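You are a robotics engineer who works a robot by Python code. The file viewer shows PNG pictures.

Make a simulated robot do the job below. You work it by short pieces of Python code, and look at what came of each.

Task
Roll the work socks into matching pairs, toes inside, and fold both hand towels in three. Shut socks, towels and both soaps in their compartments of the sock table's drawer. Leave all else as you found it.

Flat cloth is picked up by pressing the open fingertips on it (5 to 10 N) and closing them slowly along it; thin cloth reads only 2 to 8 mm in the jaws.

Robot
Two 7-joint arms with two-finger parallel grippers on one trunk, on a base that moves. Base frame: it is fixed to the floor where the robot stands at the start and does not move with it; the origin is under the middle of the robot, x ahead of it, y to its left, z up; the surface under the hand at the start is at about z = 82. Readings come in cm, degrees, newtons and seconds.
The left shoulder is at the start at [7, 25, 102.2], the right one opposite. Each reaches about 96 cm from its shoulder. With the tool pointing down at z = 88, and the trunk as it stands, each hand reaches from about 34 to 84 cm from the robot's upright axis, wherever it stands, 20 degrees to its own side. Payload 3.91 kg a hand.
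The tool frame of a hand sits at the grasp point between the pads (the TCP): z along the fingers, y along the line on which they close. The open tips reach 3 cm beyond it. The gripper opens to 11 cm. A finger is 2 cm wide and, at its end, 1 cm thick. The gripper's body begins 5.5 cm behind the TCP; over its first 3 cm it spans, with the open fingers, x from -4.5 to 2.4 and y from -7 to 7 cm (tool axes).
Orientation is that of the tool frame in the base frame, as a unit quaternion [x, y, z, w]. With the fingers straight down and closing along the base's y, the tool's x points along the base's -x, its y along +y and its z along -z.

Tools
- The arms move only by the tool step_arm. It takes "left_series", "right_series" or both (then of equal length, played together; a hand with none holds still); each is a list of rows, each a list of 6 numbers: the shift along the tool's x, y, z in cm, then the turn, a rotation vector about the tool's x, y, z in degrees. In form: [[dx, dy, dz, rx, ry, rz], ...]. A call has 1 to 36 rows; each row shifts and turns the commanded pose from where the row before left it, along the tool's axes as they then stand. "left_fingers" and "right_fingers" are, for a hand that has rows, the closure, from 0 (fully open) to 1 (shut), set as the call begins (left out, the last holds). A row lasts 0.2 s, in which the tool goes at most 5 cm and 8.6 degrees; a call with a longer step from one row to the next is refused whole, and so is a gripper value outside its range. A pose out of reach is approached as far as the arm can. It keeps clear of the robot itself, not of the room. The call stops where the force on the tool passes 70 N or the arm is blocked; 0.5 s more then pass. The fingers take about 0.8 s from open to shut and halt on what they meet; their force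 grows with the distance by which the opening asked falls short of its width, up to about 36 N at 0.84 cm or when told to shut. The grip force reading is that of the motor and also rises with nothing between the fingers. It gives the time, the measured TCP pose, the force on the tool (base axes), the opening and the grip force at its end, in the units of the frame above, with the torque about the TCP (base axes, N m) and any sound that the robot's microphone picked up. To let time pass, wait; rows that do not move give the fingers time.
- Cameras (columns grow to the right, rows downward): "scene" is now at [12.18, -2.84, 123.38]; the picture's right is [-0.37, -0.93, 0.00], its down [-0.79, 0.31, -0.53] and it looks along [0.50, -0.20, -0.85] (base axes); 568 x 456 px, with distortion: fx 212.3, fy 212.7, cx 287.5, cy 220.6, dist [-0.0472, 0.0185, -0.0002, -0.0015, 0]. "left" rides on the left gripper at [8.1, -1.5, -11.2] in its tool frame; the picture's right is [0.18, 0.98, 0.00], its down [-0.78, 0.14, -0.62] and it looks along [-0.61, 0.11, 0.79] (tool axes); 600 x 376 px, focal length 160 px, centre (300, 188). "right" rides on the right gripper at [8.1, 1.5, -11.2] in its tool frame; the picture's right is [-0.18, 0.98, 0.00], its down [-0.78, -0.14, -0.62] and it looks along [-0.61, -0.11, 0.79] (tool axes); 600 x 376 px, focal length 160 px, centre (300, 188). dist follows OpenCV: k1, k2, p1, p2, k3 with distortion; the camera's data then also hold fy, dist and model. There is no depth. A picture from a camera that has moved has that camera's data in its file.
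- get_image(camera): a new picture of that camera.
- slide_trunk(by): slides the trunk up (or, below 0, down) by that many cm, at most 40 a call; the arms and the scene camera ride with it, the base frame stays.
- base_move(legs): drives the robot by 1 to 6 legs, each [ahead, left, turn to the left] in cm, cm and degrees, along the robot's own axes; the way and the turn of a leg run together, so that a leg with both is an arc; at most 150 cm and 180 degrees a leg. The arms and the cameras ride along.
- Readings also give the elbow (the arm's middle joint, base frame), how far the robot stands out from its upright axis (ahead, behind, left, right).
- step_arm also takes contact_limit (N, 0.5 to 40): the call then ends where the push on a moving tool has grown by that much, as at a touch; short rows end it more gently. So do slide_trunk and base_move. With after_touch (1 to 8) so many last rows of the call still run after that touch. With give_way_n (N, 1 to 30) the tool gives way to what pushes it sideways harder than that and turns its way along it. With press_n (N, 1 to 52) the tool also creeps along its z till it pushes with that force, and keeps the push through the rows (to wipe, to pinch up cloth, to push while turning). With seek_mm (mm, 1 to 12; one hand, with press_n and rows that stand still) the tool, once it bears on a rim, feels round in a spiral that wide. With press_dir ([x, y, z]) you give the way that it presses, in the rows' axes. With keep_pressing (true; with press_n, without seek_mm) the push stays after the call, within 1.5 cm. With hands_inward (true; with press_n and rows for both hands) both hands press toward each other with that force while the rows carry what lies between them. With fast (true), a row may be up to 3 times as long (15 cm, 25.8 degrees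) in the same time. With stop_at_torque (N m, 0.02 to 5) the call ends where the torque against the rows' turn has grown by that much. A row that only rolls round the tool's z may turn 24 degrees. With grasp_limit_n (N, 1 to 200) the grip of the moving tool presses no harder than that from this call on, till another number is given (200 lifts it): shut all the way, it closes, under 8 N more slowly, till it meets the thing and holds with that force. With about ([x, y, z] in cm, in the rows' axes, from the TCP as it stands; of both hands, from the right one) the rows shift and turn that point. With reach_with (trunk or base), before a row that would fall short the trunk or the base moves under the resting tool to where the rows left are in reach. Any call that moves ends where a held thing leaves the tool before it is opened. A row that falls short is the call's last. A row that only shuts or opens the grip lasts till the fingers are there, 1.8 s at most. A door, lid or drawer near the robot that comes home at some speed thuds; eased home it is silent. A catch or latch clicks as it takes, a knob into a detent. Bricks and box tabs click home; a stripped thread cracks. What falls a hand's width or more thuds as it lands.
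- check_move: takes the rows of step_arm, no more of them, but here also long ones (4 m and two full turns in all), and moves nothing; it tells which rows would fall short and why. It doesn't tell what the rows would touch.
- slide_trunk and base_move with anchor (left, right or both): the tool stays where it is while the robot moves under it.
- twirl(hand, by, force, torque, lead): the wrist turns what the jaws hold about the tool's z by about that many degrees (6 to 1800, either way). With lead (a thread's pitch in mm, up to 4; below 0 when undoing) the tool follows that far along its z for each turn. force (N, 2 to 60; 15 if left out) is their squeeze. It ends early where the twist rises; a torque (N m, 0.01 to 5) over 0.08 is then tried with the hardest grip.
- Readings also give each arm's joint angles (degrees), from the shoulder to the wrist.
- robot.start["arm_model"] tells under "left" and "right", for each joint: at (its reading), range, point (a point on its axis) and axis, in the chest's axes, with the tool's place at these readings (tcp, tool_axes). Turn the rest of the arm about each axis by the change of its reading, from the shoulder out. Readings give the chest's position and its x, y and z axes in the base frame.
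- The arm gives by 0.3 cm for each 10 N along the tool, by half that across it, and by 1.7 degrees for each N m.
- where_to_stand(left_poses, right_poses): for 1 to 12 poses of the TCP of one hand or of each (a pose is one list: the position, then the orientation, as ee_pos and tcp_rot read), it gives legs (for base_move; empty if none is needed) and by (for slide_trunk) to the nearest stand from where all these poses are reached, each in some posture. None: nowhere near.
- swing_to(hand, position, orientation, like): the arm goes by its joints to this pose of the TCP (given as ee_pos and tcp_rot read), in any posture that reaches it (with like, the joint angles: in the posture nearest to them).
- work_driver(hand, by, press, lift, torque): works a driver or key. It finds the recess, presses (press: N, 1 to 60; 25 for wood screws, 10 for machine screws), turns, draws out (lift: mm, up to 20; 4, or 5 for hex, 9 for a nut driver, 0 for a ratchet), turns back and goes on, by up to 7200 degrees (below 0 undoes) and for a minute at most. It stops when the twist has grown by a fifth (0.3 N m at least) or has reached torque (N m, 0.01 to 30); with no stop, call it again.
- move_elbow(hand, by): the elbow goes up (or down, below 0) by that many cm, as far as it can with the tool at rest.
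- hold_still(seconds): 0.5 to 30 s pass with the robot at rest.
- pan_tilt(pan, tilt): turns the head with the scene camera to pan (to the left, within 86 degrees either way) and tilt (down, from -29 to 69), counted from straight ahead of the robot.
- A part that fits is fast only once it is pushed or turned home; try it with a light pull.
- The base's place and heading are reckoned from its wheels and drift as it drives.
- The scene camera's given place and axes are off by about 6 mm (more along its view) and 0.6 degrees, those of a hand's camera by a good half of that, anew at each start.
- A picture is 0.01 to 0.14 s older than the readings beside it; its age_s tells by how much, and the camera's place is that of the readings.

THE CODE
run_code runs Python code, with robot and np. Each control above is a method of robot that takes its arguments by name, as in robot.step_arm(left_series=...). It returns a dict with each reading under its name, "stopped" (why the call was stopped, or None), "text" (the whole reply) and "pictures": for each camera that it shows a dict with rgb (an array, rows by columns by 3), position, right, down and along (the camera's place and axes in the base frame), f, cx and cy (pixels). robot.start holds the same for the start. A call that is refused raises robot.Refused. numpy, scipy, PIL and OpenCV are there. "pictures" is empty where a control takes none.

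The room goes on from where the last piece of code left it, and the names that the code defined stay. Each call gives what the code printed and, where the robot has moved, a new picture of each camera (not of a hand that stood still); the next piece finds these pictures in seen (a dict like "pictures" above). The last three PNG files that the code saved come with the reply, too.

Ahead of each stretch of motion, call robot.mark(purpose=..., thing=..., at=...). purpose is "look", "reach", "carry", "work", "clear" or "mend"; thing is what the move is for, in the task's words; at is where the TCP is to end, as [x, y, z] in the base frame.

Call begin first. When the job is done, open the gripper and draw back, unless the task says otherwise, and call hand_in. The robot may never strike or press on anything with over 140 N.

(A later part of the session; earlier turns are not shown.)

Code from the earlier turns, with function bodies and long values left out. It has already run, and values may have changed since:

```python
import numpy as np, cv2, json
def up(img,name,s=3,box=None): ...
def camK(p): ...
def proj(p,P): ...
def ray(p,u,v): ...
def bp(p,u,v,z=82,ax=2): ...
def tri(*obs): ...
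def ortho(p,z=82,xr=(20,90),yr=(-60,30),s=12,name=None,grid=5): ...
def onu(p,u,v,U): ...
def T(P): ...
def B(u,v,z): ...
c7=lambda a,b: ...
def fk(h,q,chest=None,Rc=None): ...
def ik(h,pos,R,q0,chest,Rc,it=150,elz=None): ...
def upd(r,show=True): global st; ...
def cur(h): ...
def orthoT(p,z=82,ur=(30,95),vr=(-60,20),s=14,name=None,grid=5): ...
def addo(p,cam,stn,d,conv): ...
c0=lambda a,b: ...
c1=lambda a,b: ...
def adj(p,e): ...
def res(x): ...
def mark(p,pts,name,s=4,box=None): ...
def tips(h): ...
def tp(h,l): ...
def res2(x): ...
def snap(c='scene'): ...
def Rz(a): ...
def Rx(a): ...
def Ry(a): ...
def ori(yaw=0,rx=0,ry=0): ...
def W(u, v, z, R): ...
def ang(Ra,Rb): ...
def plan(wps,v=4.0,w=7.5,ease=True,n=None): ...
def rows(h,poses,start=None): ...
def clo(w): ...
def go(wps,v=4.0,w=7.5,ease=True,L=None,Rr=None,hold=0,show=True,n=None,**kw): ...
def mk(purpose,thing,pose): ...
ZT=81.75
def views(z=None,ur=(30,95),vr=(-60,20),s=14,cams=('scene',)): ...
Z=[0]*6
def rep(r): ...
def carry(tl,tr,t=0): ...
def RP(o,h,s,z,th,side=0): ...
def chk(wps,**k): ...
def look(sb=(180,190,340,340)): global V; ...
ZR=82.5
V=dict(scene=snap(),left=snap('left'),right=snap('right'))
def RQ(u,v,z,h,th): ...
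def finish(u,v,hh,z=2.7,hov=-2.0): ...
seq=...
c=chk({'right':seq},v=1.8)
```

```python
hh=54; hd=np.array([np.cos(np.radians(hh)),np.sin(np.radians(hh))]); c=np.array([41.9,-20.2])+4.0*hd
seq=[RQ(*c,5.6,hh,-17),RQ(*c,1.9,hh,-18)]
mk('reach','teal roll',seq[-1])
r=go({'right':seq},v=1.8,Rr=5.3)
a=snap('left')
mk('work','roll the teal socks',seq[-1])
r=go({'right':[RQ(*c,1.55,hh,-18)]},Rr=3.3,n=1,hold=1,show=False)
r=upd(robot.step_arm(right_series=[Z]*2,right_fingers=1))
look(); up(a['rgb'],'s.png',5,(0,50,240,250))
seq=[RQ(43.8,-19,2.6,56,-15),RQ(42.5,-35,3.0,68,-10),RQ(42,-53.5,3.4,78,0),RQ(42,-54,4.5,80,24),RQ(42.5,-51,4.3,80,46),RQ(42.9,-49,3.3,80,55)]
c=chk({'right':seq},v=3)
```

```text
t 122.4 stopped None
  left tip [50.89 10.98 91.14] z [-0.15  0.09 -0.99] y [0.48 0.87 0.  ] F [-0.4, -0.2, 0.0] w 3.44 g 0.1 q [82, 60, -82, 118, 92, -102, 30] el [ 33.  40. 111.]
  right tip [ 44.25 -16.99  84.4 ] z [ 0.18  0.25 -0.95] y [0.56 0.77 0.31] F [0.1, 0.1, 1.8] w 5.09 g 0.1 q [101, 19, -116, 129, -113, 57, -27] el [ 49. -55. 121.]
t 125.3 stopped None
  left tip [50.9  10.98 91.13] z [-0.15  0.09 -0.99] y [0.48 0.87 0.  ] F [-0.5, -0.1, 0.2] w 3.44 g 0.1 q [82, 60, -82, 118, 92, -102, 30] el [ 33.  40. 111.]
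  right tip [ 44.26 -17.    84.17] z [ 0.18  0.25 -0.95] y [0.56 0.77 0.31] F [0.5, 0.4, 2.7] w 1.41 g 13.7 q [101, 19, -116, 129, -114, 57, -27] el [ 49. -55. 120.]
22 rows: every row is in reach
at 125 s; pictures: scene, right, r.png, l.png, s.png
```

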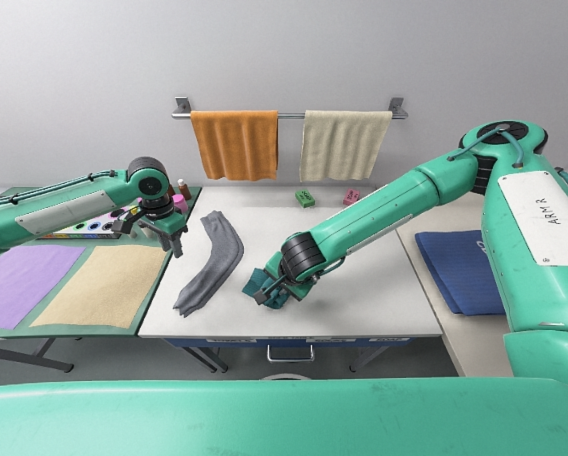

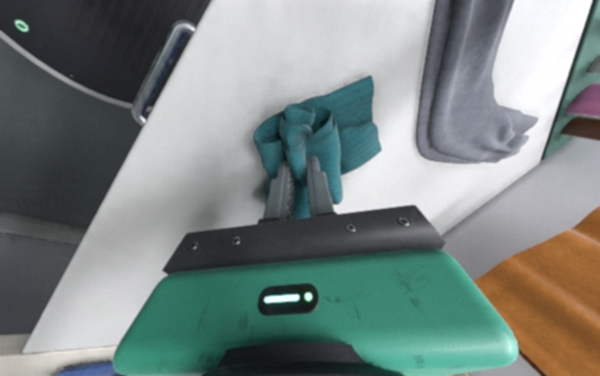

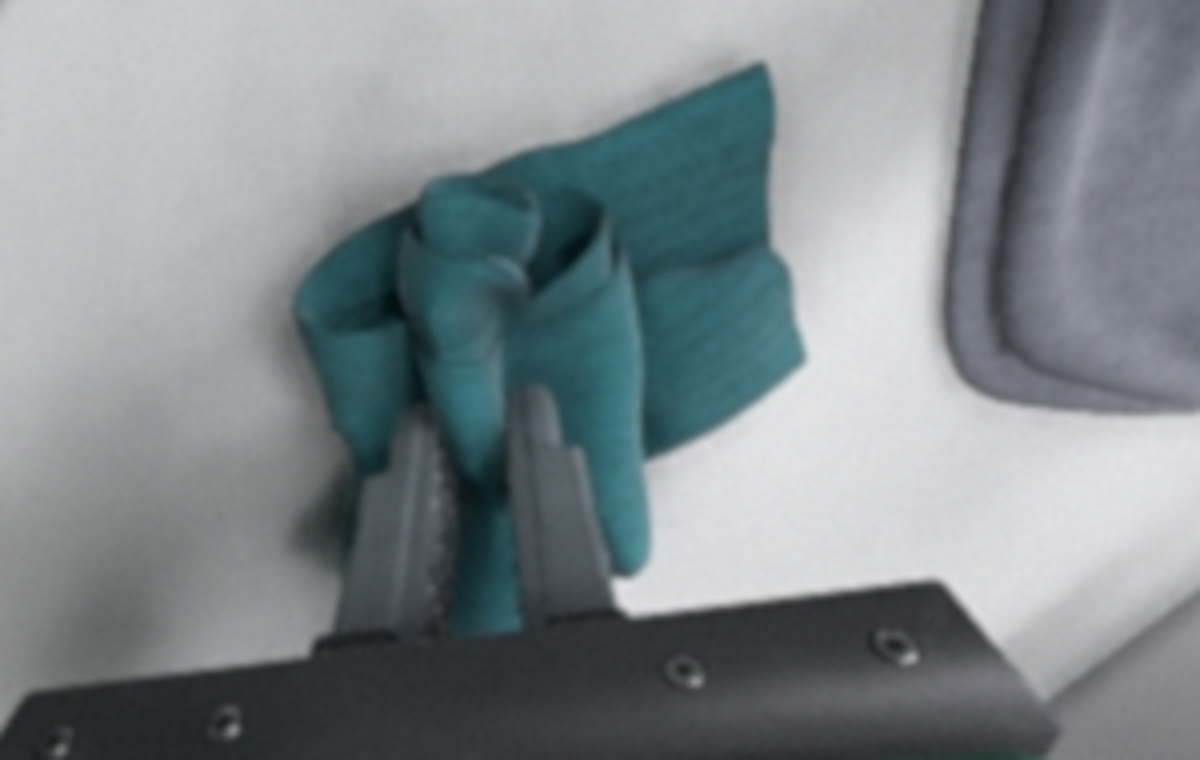

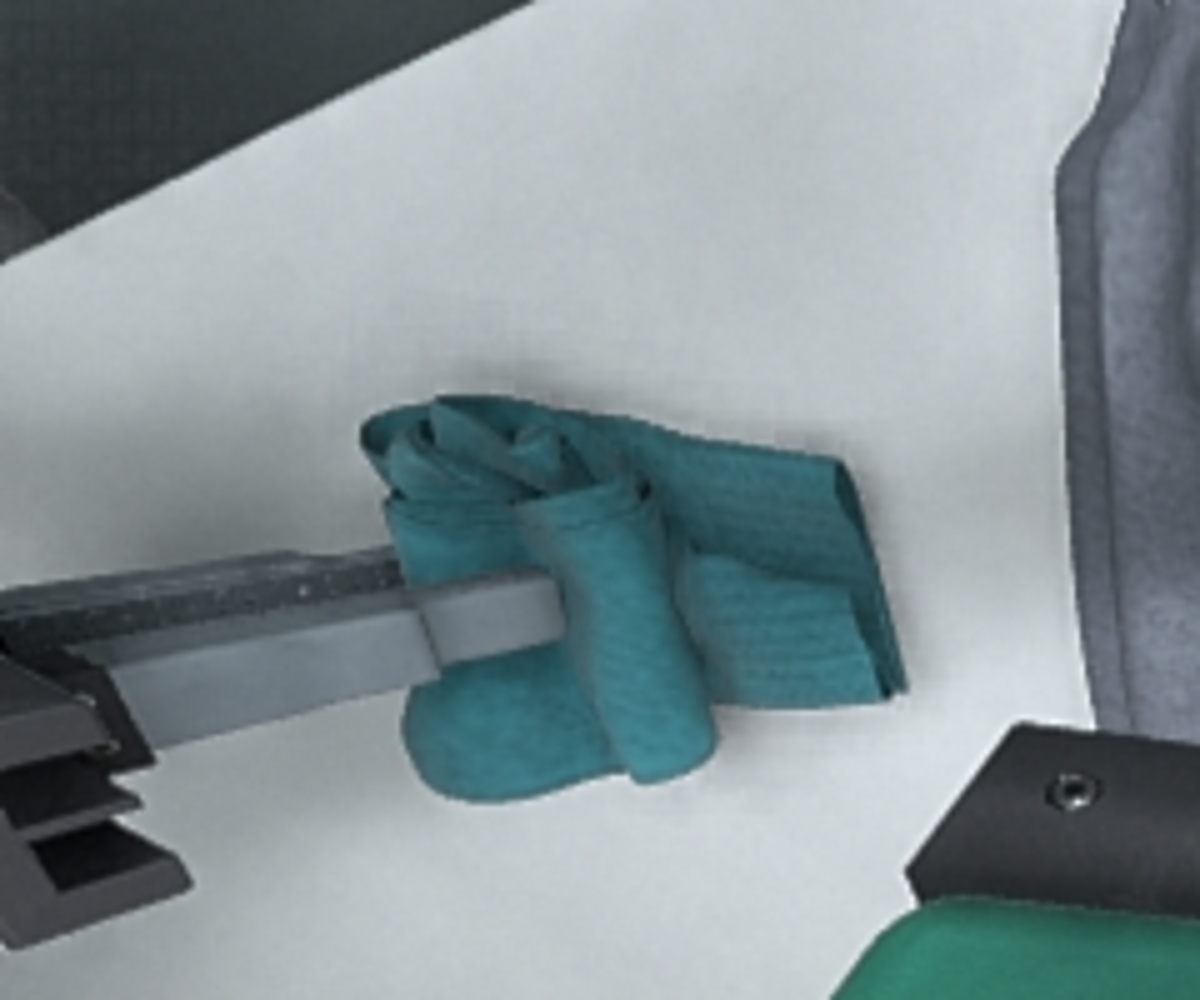

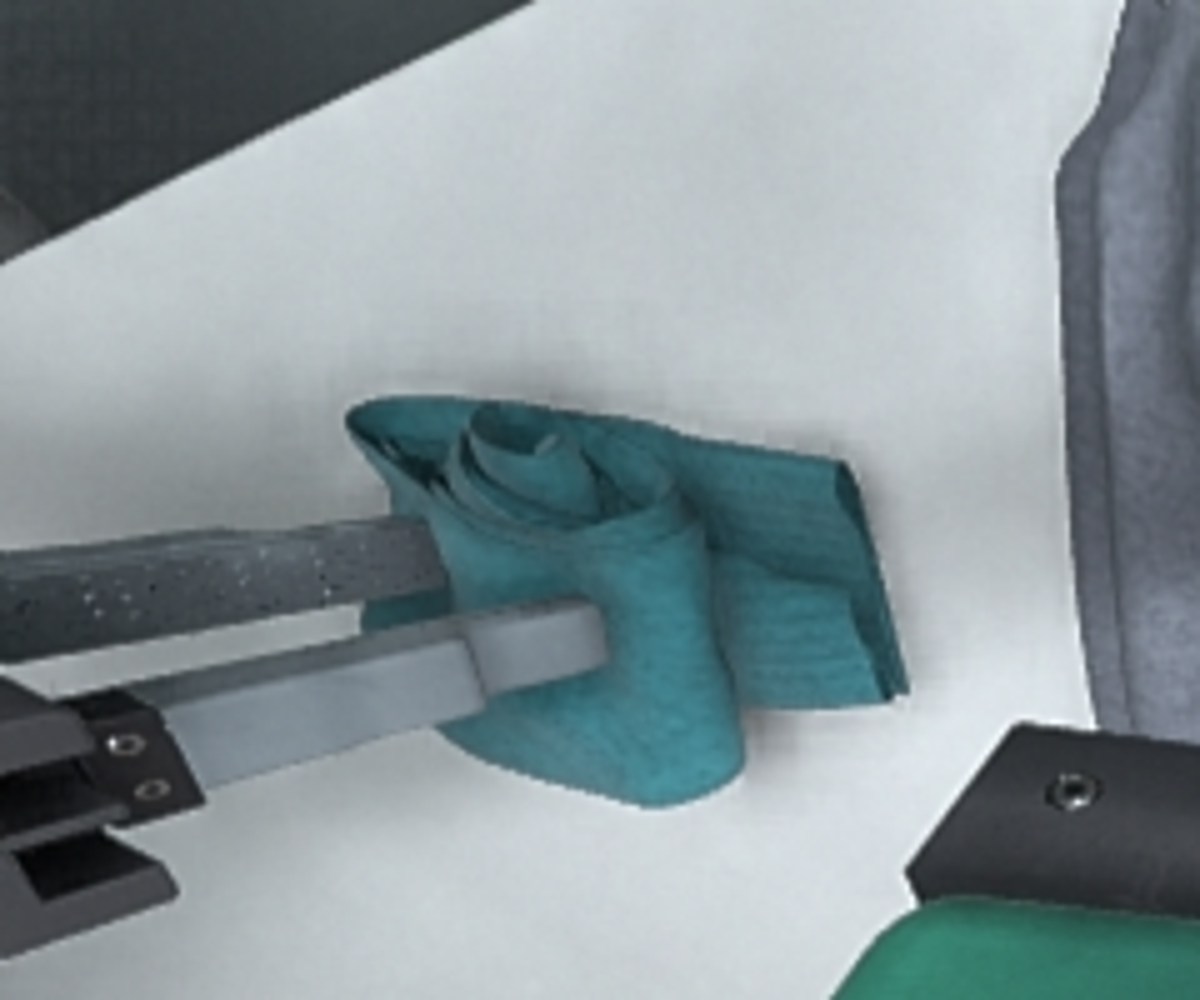

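```python
mk('carry','teal roll to the table corner',seq[3])
r=go({'right':seq[:4]},v=3,w=7)
look((300,220,460,360)); orthoT(V['right'],ZT+0.8,(30,56),(-64,-34),26,'l.png');
```

```text
t 130.1 stopped None
  left tip [50.93 10.89 91.14] z [-0.15  0.09 -0.99] y [0.48 0.87 0.  ] F [-0.2, 0.0, 0.2] w 3.44 g 0.1 q [82, 60, -82, 118, 91, -102, 30] el [ 33.  40. 111.]
  right tip [ 41.94 -53.93  86.88] z [-0.07 -0.4  -0.91] y [ 0.16  0.9  -0.41] F [0.3, -0.1, -0.4] w 1.33 g 13.1 q [108, 60, -124, 136, -100, 95, -96] el [ 32. -78. 120.]
at 130 s; pictures: scene, right, r.png, s.png, l.png
```

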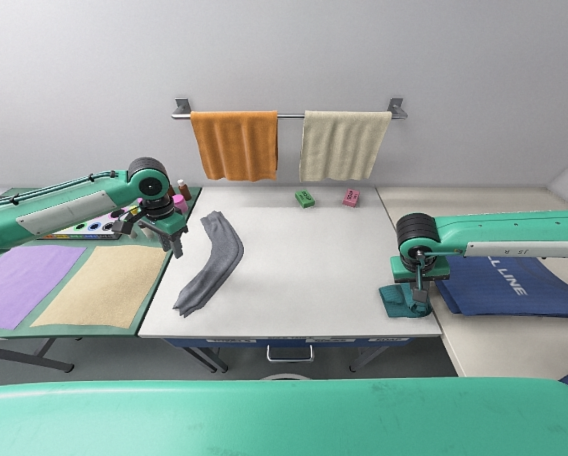

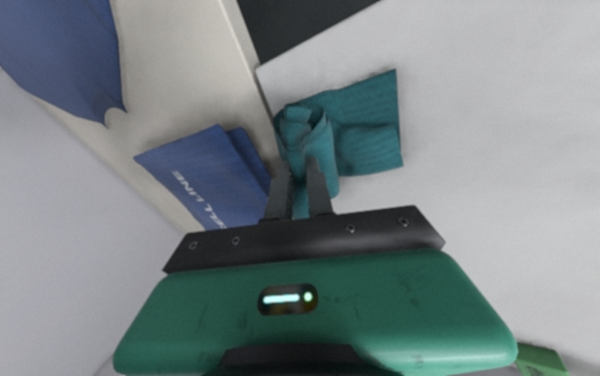

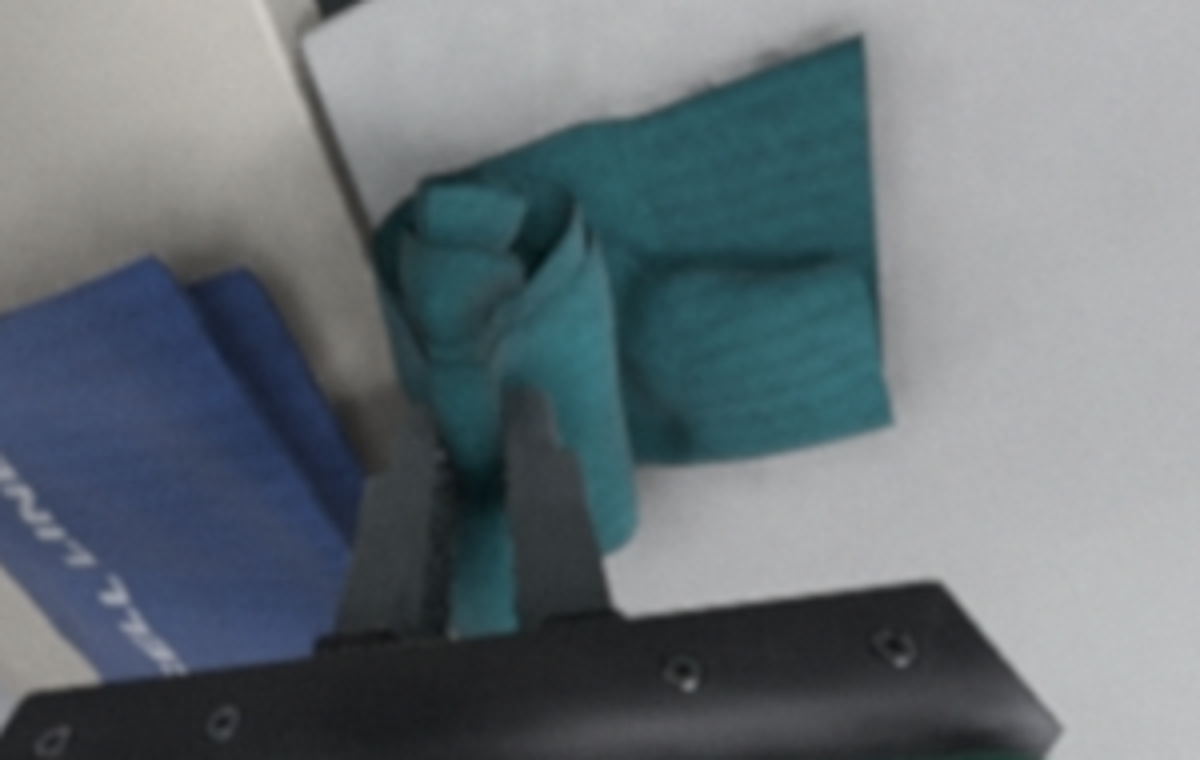

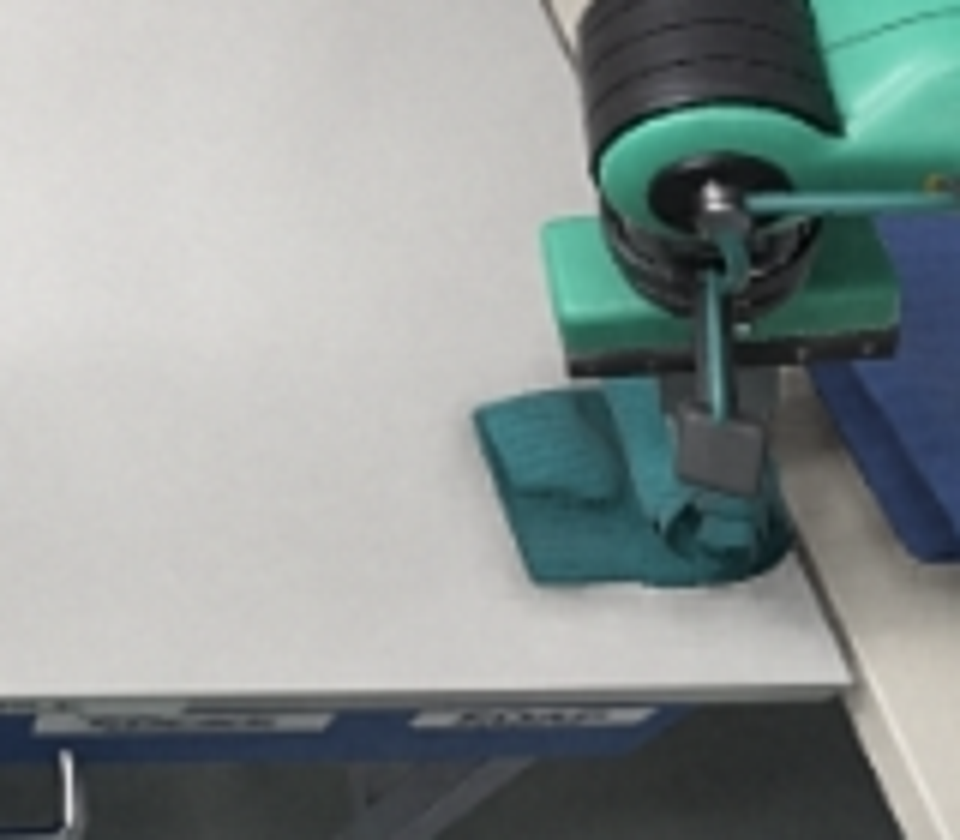

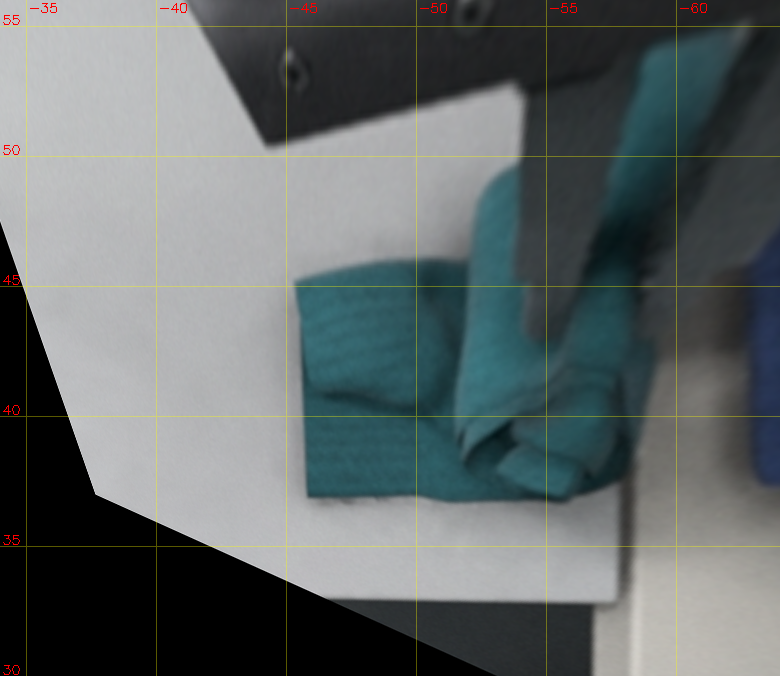

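```python
seq=[RQ(41.9,-52.2,4.4,85,44),RQ(41.8,-50.3,3.3,87,58)]
c=chk({'right':seq+[RQ(41.8,-49.8,3.7,87,57),RQ(41.9,-47,6,87,45)]},v=1.5)
if 'every row' in c['text']:
    mk('work','roll the teal socks',seq[-1])
    r=go({'right':seq},v=1.5,w=7)
look((300,220,460,360))
```

```text
9 rows: every row is in reach
t 131.9 stopped None
  left tip [50.9  10.91 91.13] z [-0.15  0.09 -0.99] y [0.48 0.87 0.  ] F [-0.3, 0.1, 0.3] w 3.44 g 0.0 q [82, 60, -82, 118, 91, -101, 30] el [ 33.  40. 111.]
  right tip [ 41.72 -50.25  85.83] z [-0.04 -0.84 -0.54] y [ 0.03  0.53 -0.84] F [0.5, 0.0, -0.2] w 1.27 g 13.1 q [102, 27, -134, 128, -93, 109, -76] el [ 47. -61. 120.]
at 132 s; pictures: scene, right, r.png, l.png, s.png
```

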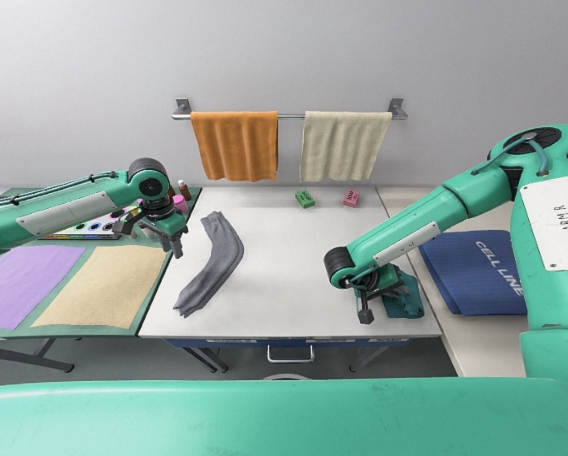

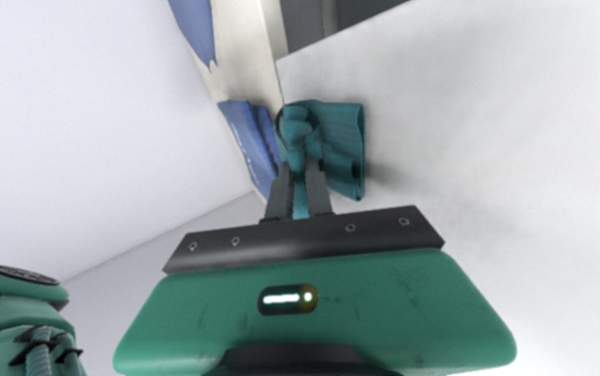

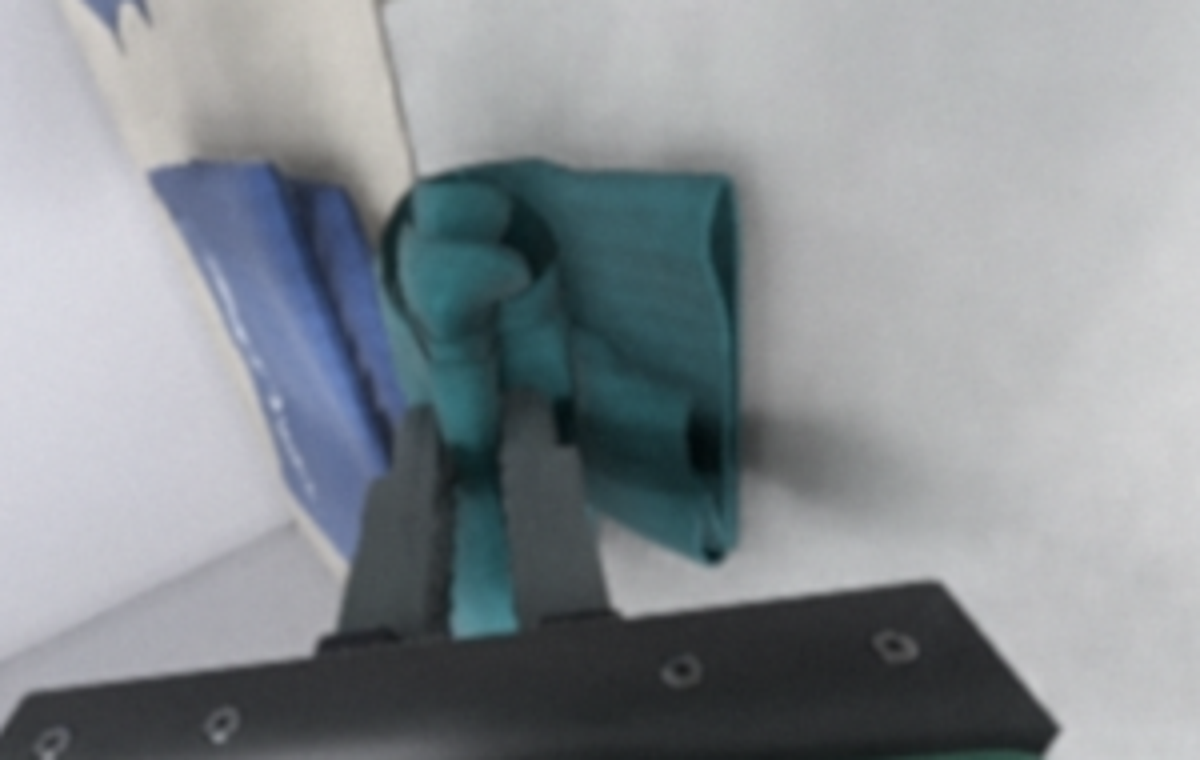

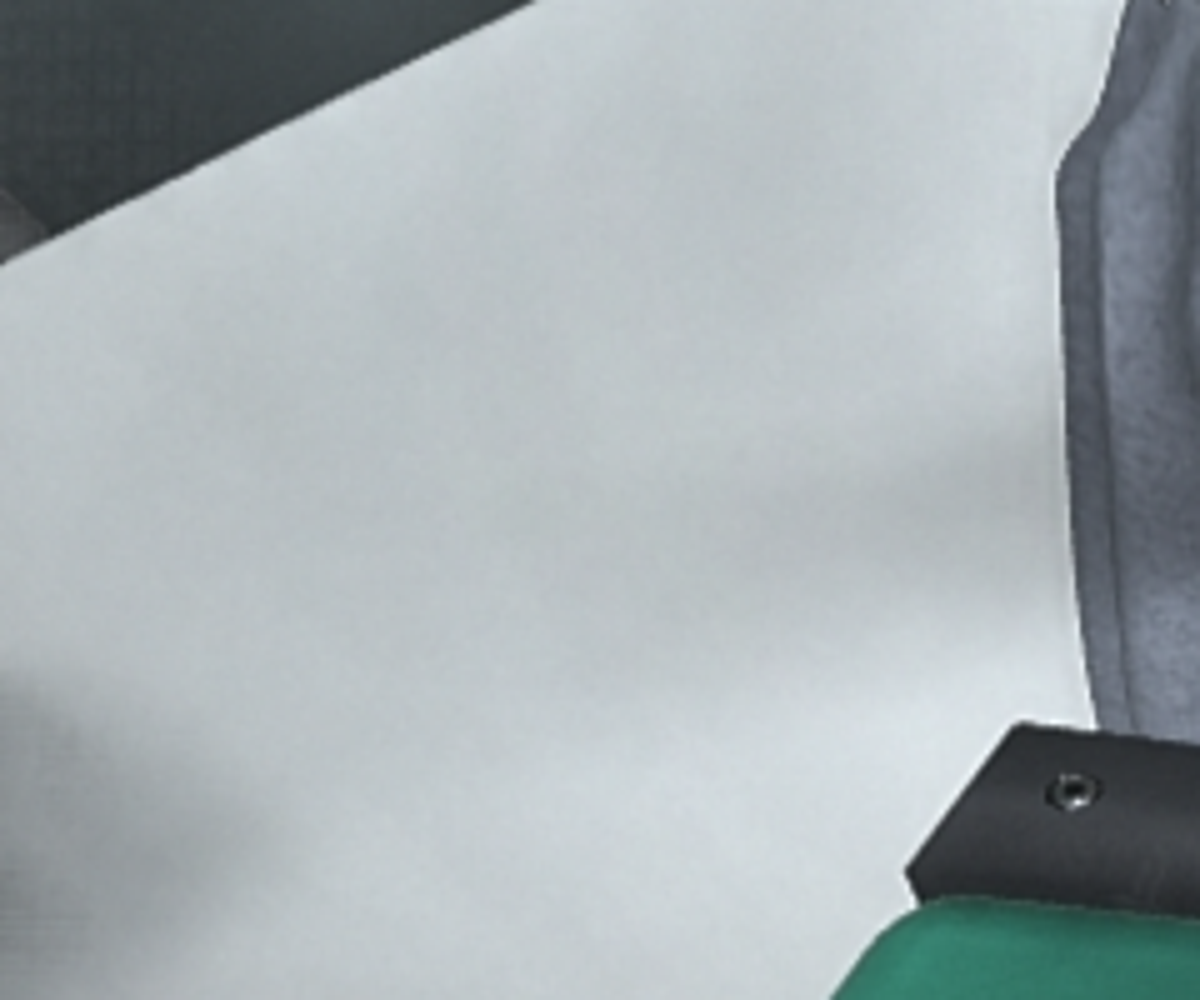

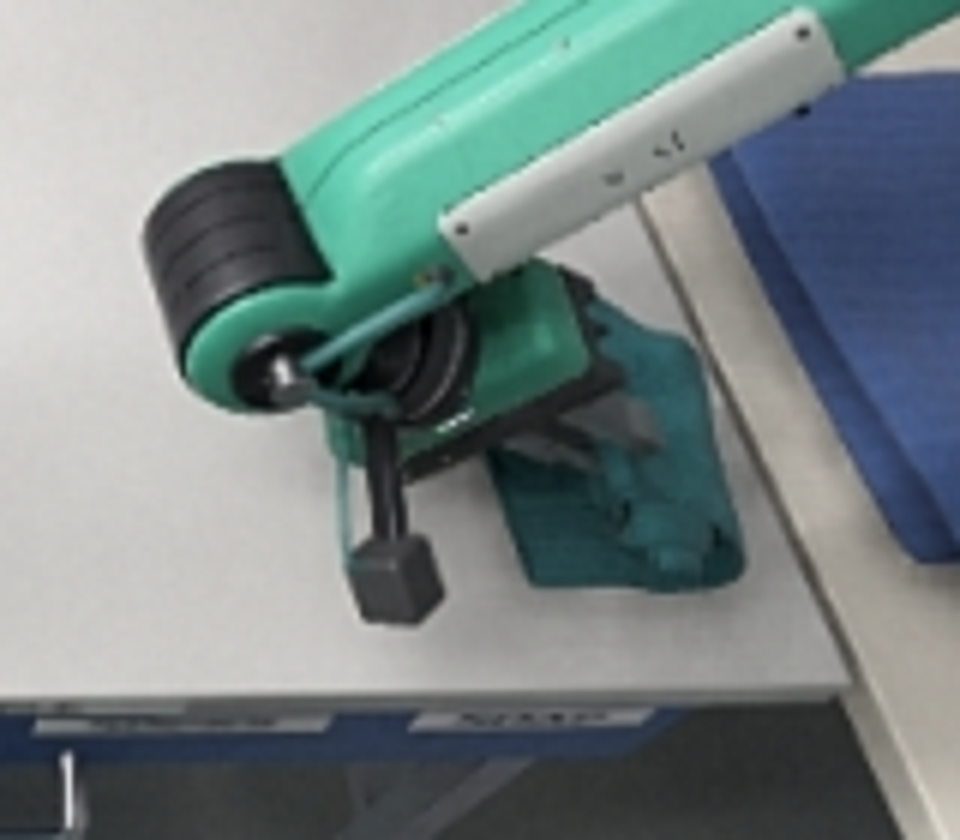

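```python
go({'right':[RQ(41.8,-49.3,2.9,87,56)]},v=1.2,show=False)
mk('clear','teal roll',RQ(42,-44,8,80,35))
go({'right':[RQ(41.8,-49.0,3.3,87,55),RQ(41.9,-47.7,4.1,87,50),RQ(42,-46.2,5.3,87,45)]},v=1.5,Rr=2.6,ease=False,show=False)
r=go({'right':[RQ(42.5,-42,8,75,32)]},v=2.5,Rr=3.4)
look((340,250,460,350)); orthoT(V['scene'],ZT+0.6,(32,82),(-12,17),20,'l.png');
```

```text
t 135.5 stopped None
  left tip [50.91 10.94 91.14] z [-0.15  0.09 -0.99] y [0.48 0.87 0.  ] F [-0.2, -0.1, 0.2] w 3.44 g 0.0 q [82, 60, -82, 118, 91, -101, 30] el [ 33.  40. 111.]
  right tip [ 42.48 -41.98  90.43] z [-0.13 -0.51 -0.85] y [ 0.22  0.82 -0.53] F [0.3, 0.0, -0.4] w 3.36 g 0.1 q [107, 34, -117, 129, -82, 99, -75] el [ 44. -65. 123.]
at 135 s; pictures: scene, right, r.png, s.png, l.png
```

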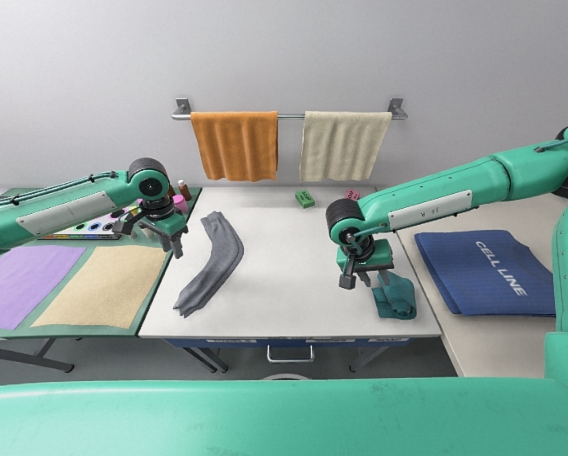

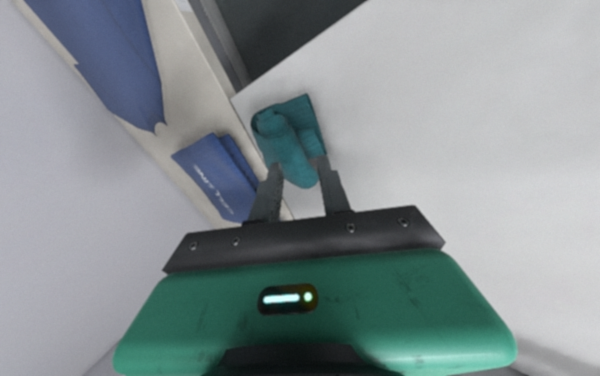

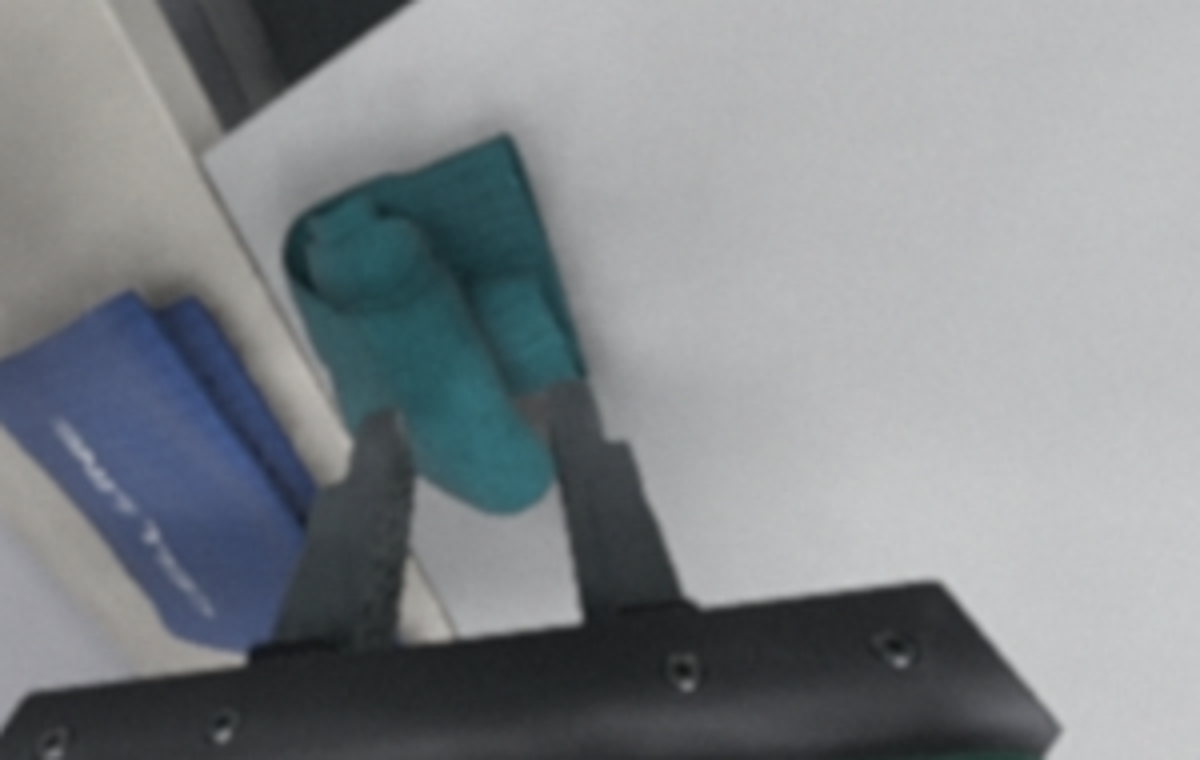

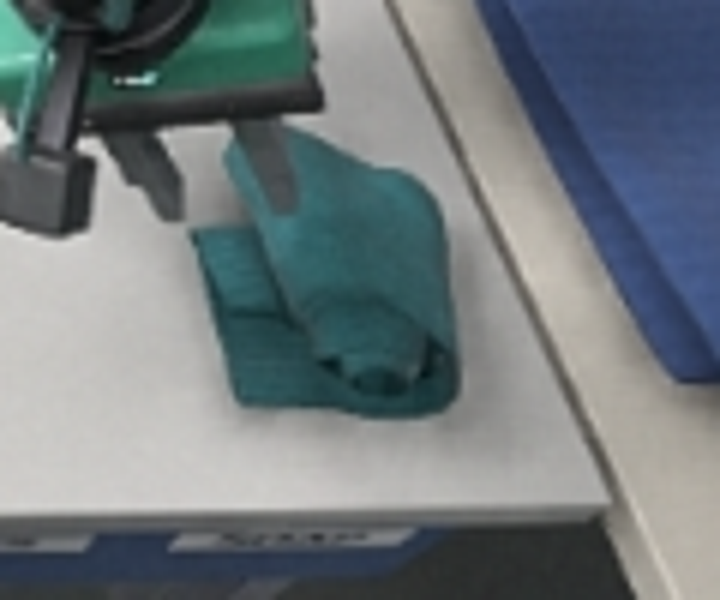

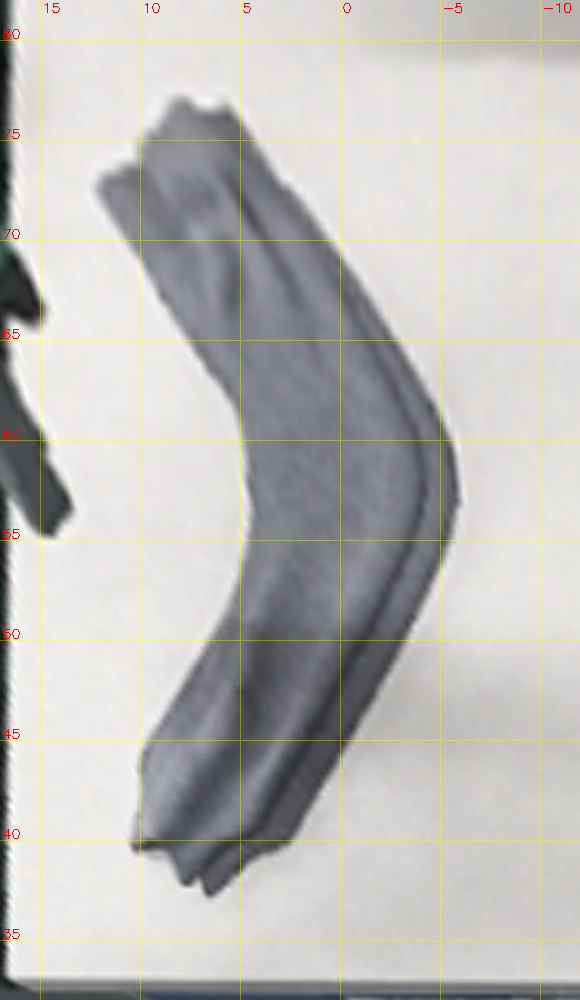

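```python
ZH={'left':82.0,'right':82.5}
def Q(hand,u,v,z,h,th): return W(u,v,ZH[hand]+z,ori(h-90,th))
def QS(hand,o,h,s,z,th,dh=0):
    return Q(hand,o[0]+s*np.cos(np.radians(h)),o[1]+s*np.sin(np.radians(h)),z,h+dh,th)
orthoT(V['left'],ZT+0.7,(34,56),(-6,15),40,'o.png')
o=(39.9,7.9);h=-29
seq=[QS('left',o,h,2.6,2,0),QS('left',o,h,3,4,10),QS('left',o,h,10,2.4,42),QS('left',o,h,7,3,-12),QS('left',o,h,13,2.4,54),QS('left',o,h,11,3,-12),QS('left',o,h,18,3,54,28)]
chk({'left':seq});
```

```text
59 rows: every row is in reach
at 135 s; pictures: scene, o.png
```

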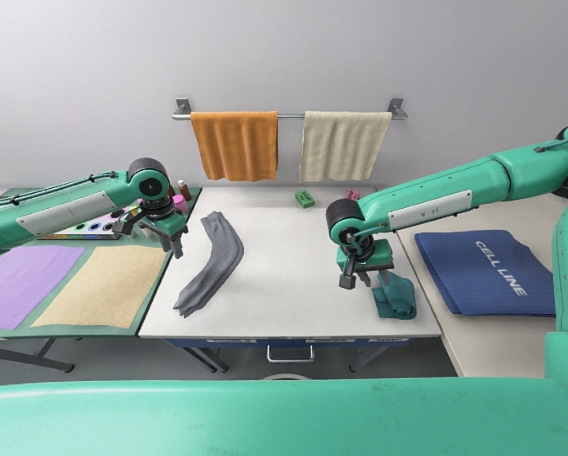

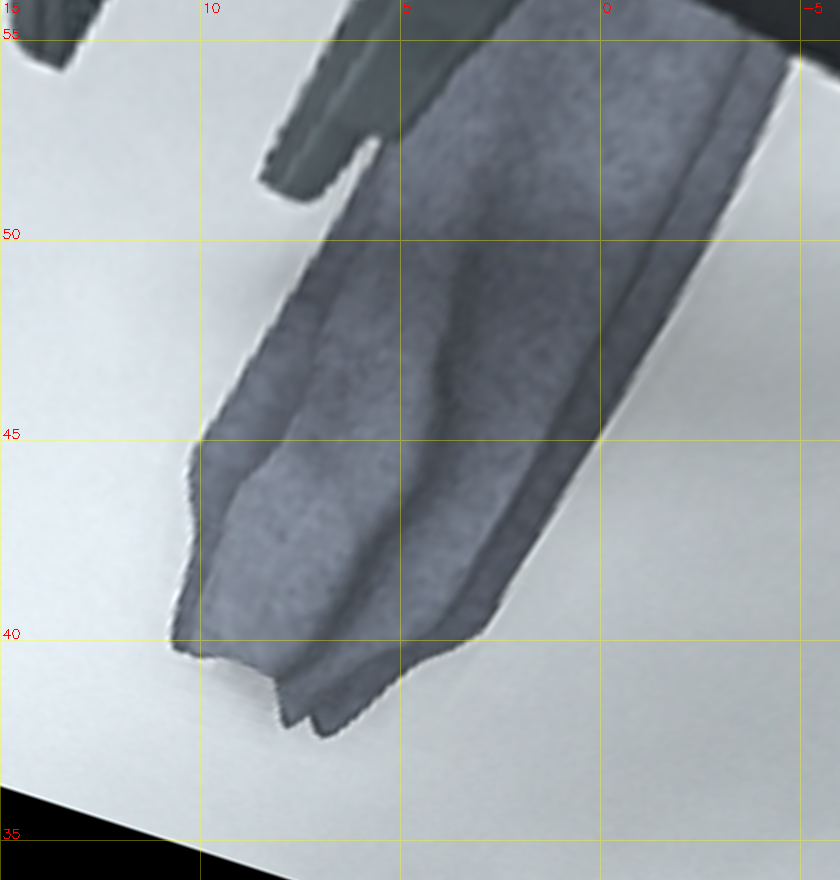

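```python
o=(39.5,8.1)
seq=[QS('left',o,h,3.0,3.2,0),QS('left',o,h,3.0,0.9,0)]
obs=W(52,-21,ZR+9,ori(0))
mk('reach','toes of the grey socks',seq[-1])
r=go({'left':seq,'right':[obs,obs]},L=3.7,v=3)
r=upd(robot.step_arm(left_series=[Z]*3,press_n=10))
def lookL(sb=(150,190,310,340),rb=(380,40,600,240)):
    global V
    V=dict(scene=snap(),left=snap('left'),right=snap('right'))
    up(V['left']['rgb'],'l.png',4,(180,50,480,250)); up(V['right']['rgb'],'r.png',4,rb); up(V['scene']['rgb'],'s.png',6,sb)
a=snap('left')
mk('work','pinch the grey toes',cur('left'))
for w in (2.3,0):
    r=upd(robot.step_arm(left_series=[Z]*2,left_fingers=clo(w),press_n=10))
lookL(); up(a['rgb'],'s.png',4,(180,50,480,250))
```

```text
t 139.0 stopped None
  left tip [42.07  6.62 82.84] z [-0. -0. -1.] y [ 0.88 -0.48 -0.  ] F [-0.4, -0.1, 0.3] w 3.72 g 0.0 q [71, 64, -88, 137, 74, -86, -46] el [ 29.  41. 108.]
  right tip [ 52.04 -21.05  91.46] z [ 0.01 -0.01 -1.  ] y [ 0.    1.   -0.01] F [0.2, 0.1, 0.0] w 3.36 g 0.0 q [100, 22, -102, 112, -85, 80, -92] el [ 48. -57. 120.]
t 139.8 stopped None
  left tip [42.13  6.62 82.34] z [ 0. -0. -1.] y [ 0.88 -0.48  0.  ] F [-0.1, 0.5, 9.7] w 3.7 g 0.0 q [70, 64, -88, 137, 73, -85, -46] el [ 29.  41. 108.]
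  right tip [ 52.   -21.08  91.51] z [ 0.01 -0.01 -1.  ] y [ 0.    1.   -0.01] F [-0.1, -0.1, -0.2] w 3.36 g 0.1 q [100, 22, -102, 112, -85, 80, -92] el [ 48. -57. 120.]
t 140.8 stopped None
  left tip [42.18  6.58 82.34] z [ 0.01 -0.   -1.  ] y [ 0.88 -0.48  0.01] F [-0.1, -0.4, 10.5] w 2.28 g 1.8 q [70, 64, -88, 137, 72, -86, -46] el [ 29.  41. 108.]
  right tip [ 52.   -21.08  91.49] z [ 0.01 -0.01 -1.  ] y [ 0.    1.   -0.01] F [-0.1, 0.3, 0.0] w 3.36 g 0.0 q [100, 22, -102, 112, -85, 80, -92] el [ 48. -57. 120.]
t 141.9 stopped None
  left tip [42.15  6.59 82.35] z [ 0.01  0.   -1.  ] y [ 0.87 -0.49  0.  ] F [-0.4, -0.2, 10.5] w 0.55 g 24.1 q [70, 64, -88, 137, 72, -86, -46] el [ 29.  41. 108.]
  right tip [ 52.02 -21.08  91.49] z [ 0.01 -0.01 -1.  ] y [ 0.    1.   -0.01] F [0.0, 0.2, 0.1] w 3.36 g 0.0 q [100, 22, -102, 112, -85, 80, -92] el [ 48. -57. 120.]
at 142 s; pictures: scene, right, left, l.png, r.png, s.png
```

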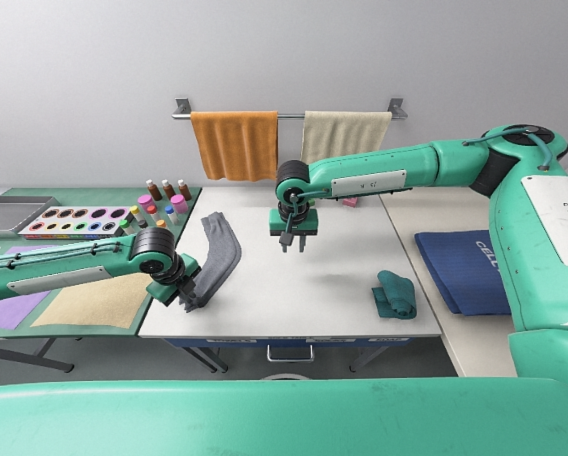

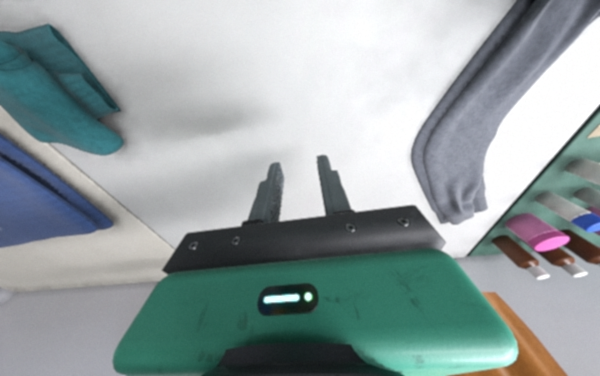

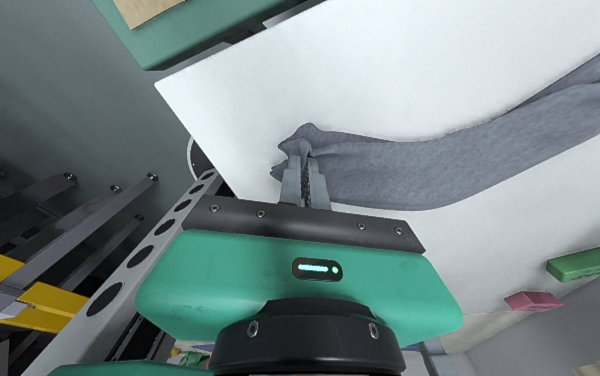

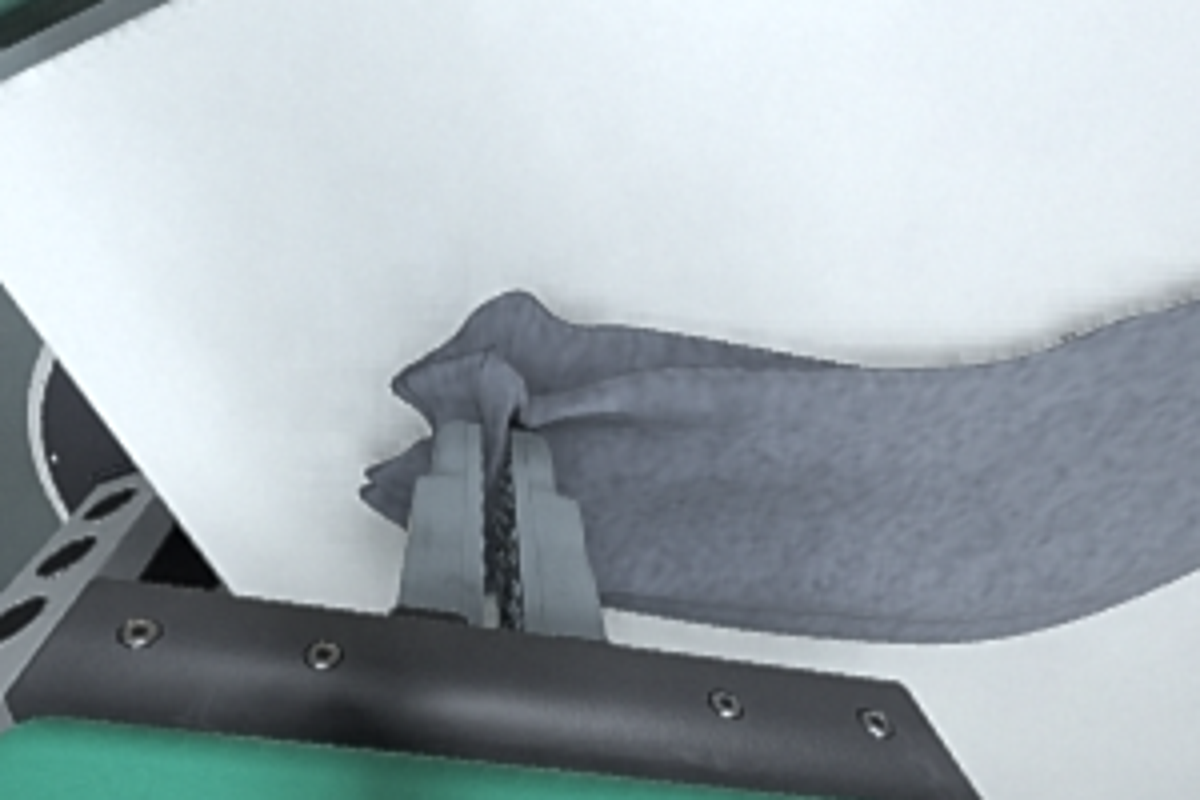

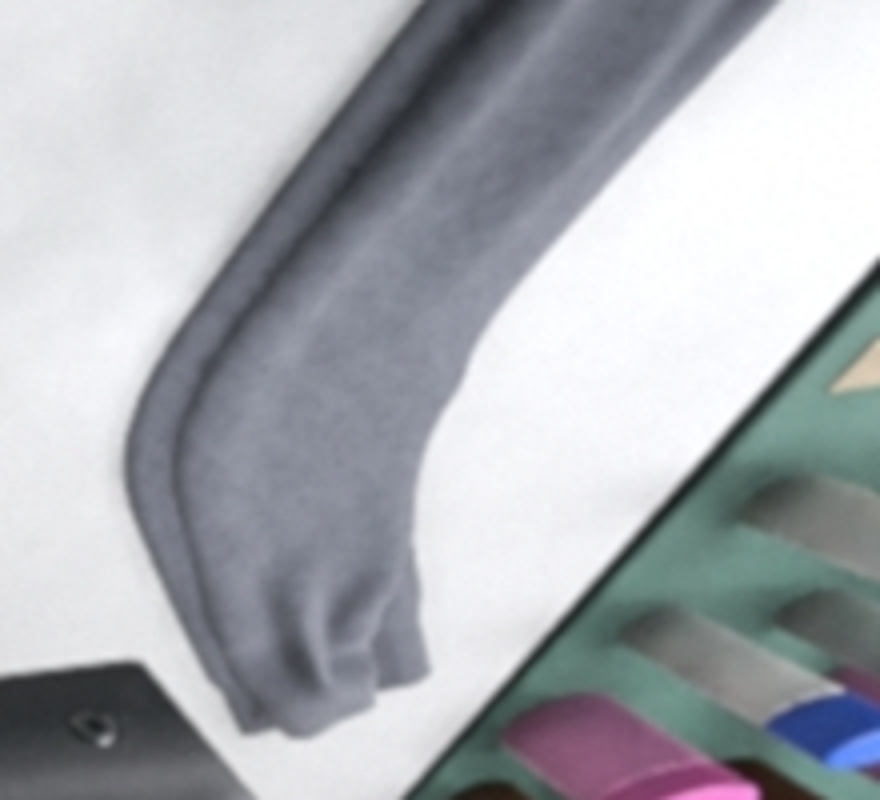

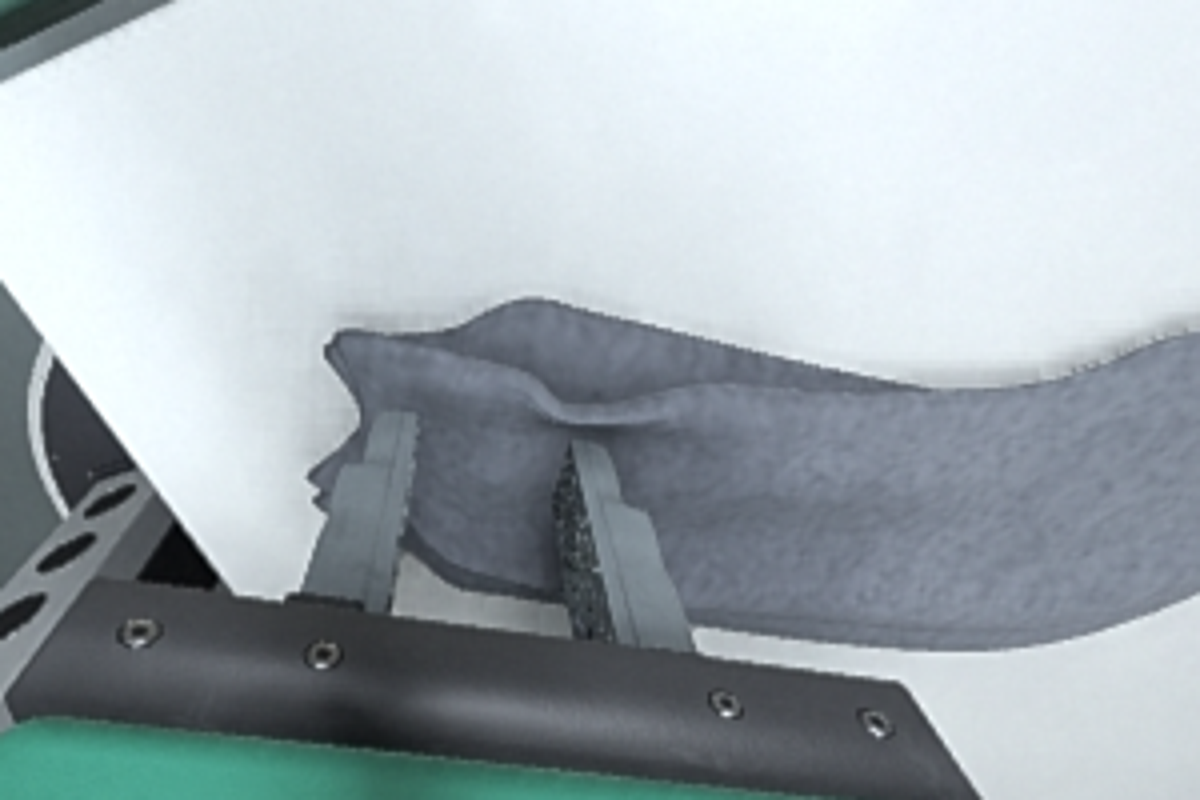

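```python
seq=[QS('left',o,h,3.1,2.2,2),QS('left',o,h,4.6,4.6,16)]
mk('work','roll the grey socks',seq[-1])
r=go({'left':seq},v=1.5,w=6)
lookL()
```

```text
t 143.8 stopped None
  left tip [43.51  5.95 86.17] z [-0.24  0.13 -0.96] y [ 0.84 -0.46 -0.28] F [-0.2, -0.2, 0.4] w 0.53 g 23.3 q [76, 55, -86, 127, 90, -100, -46] el [ 35.  38. 109.]
  right tip [ 52.04 -21.07  91.49] z [ 0.01 -0.01 -1.  ] y [ 0.    1.   -0.01] F [0.3, 0.0, 0.1] w 3.36 g 0.0 q [100, 22, -102, 112, -85, 80, -92] el [ 48. -57. 120.]
at 144 s; pictures: scene, left, l.png, r.png, s.png
```

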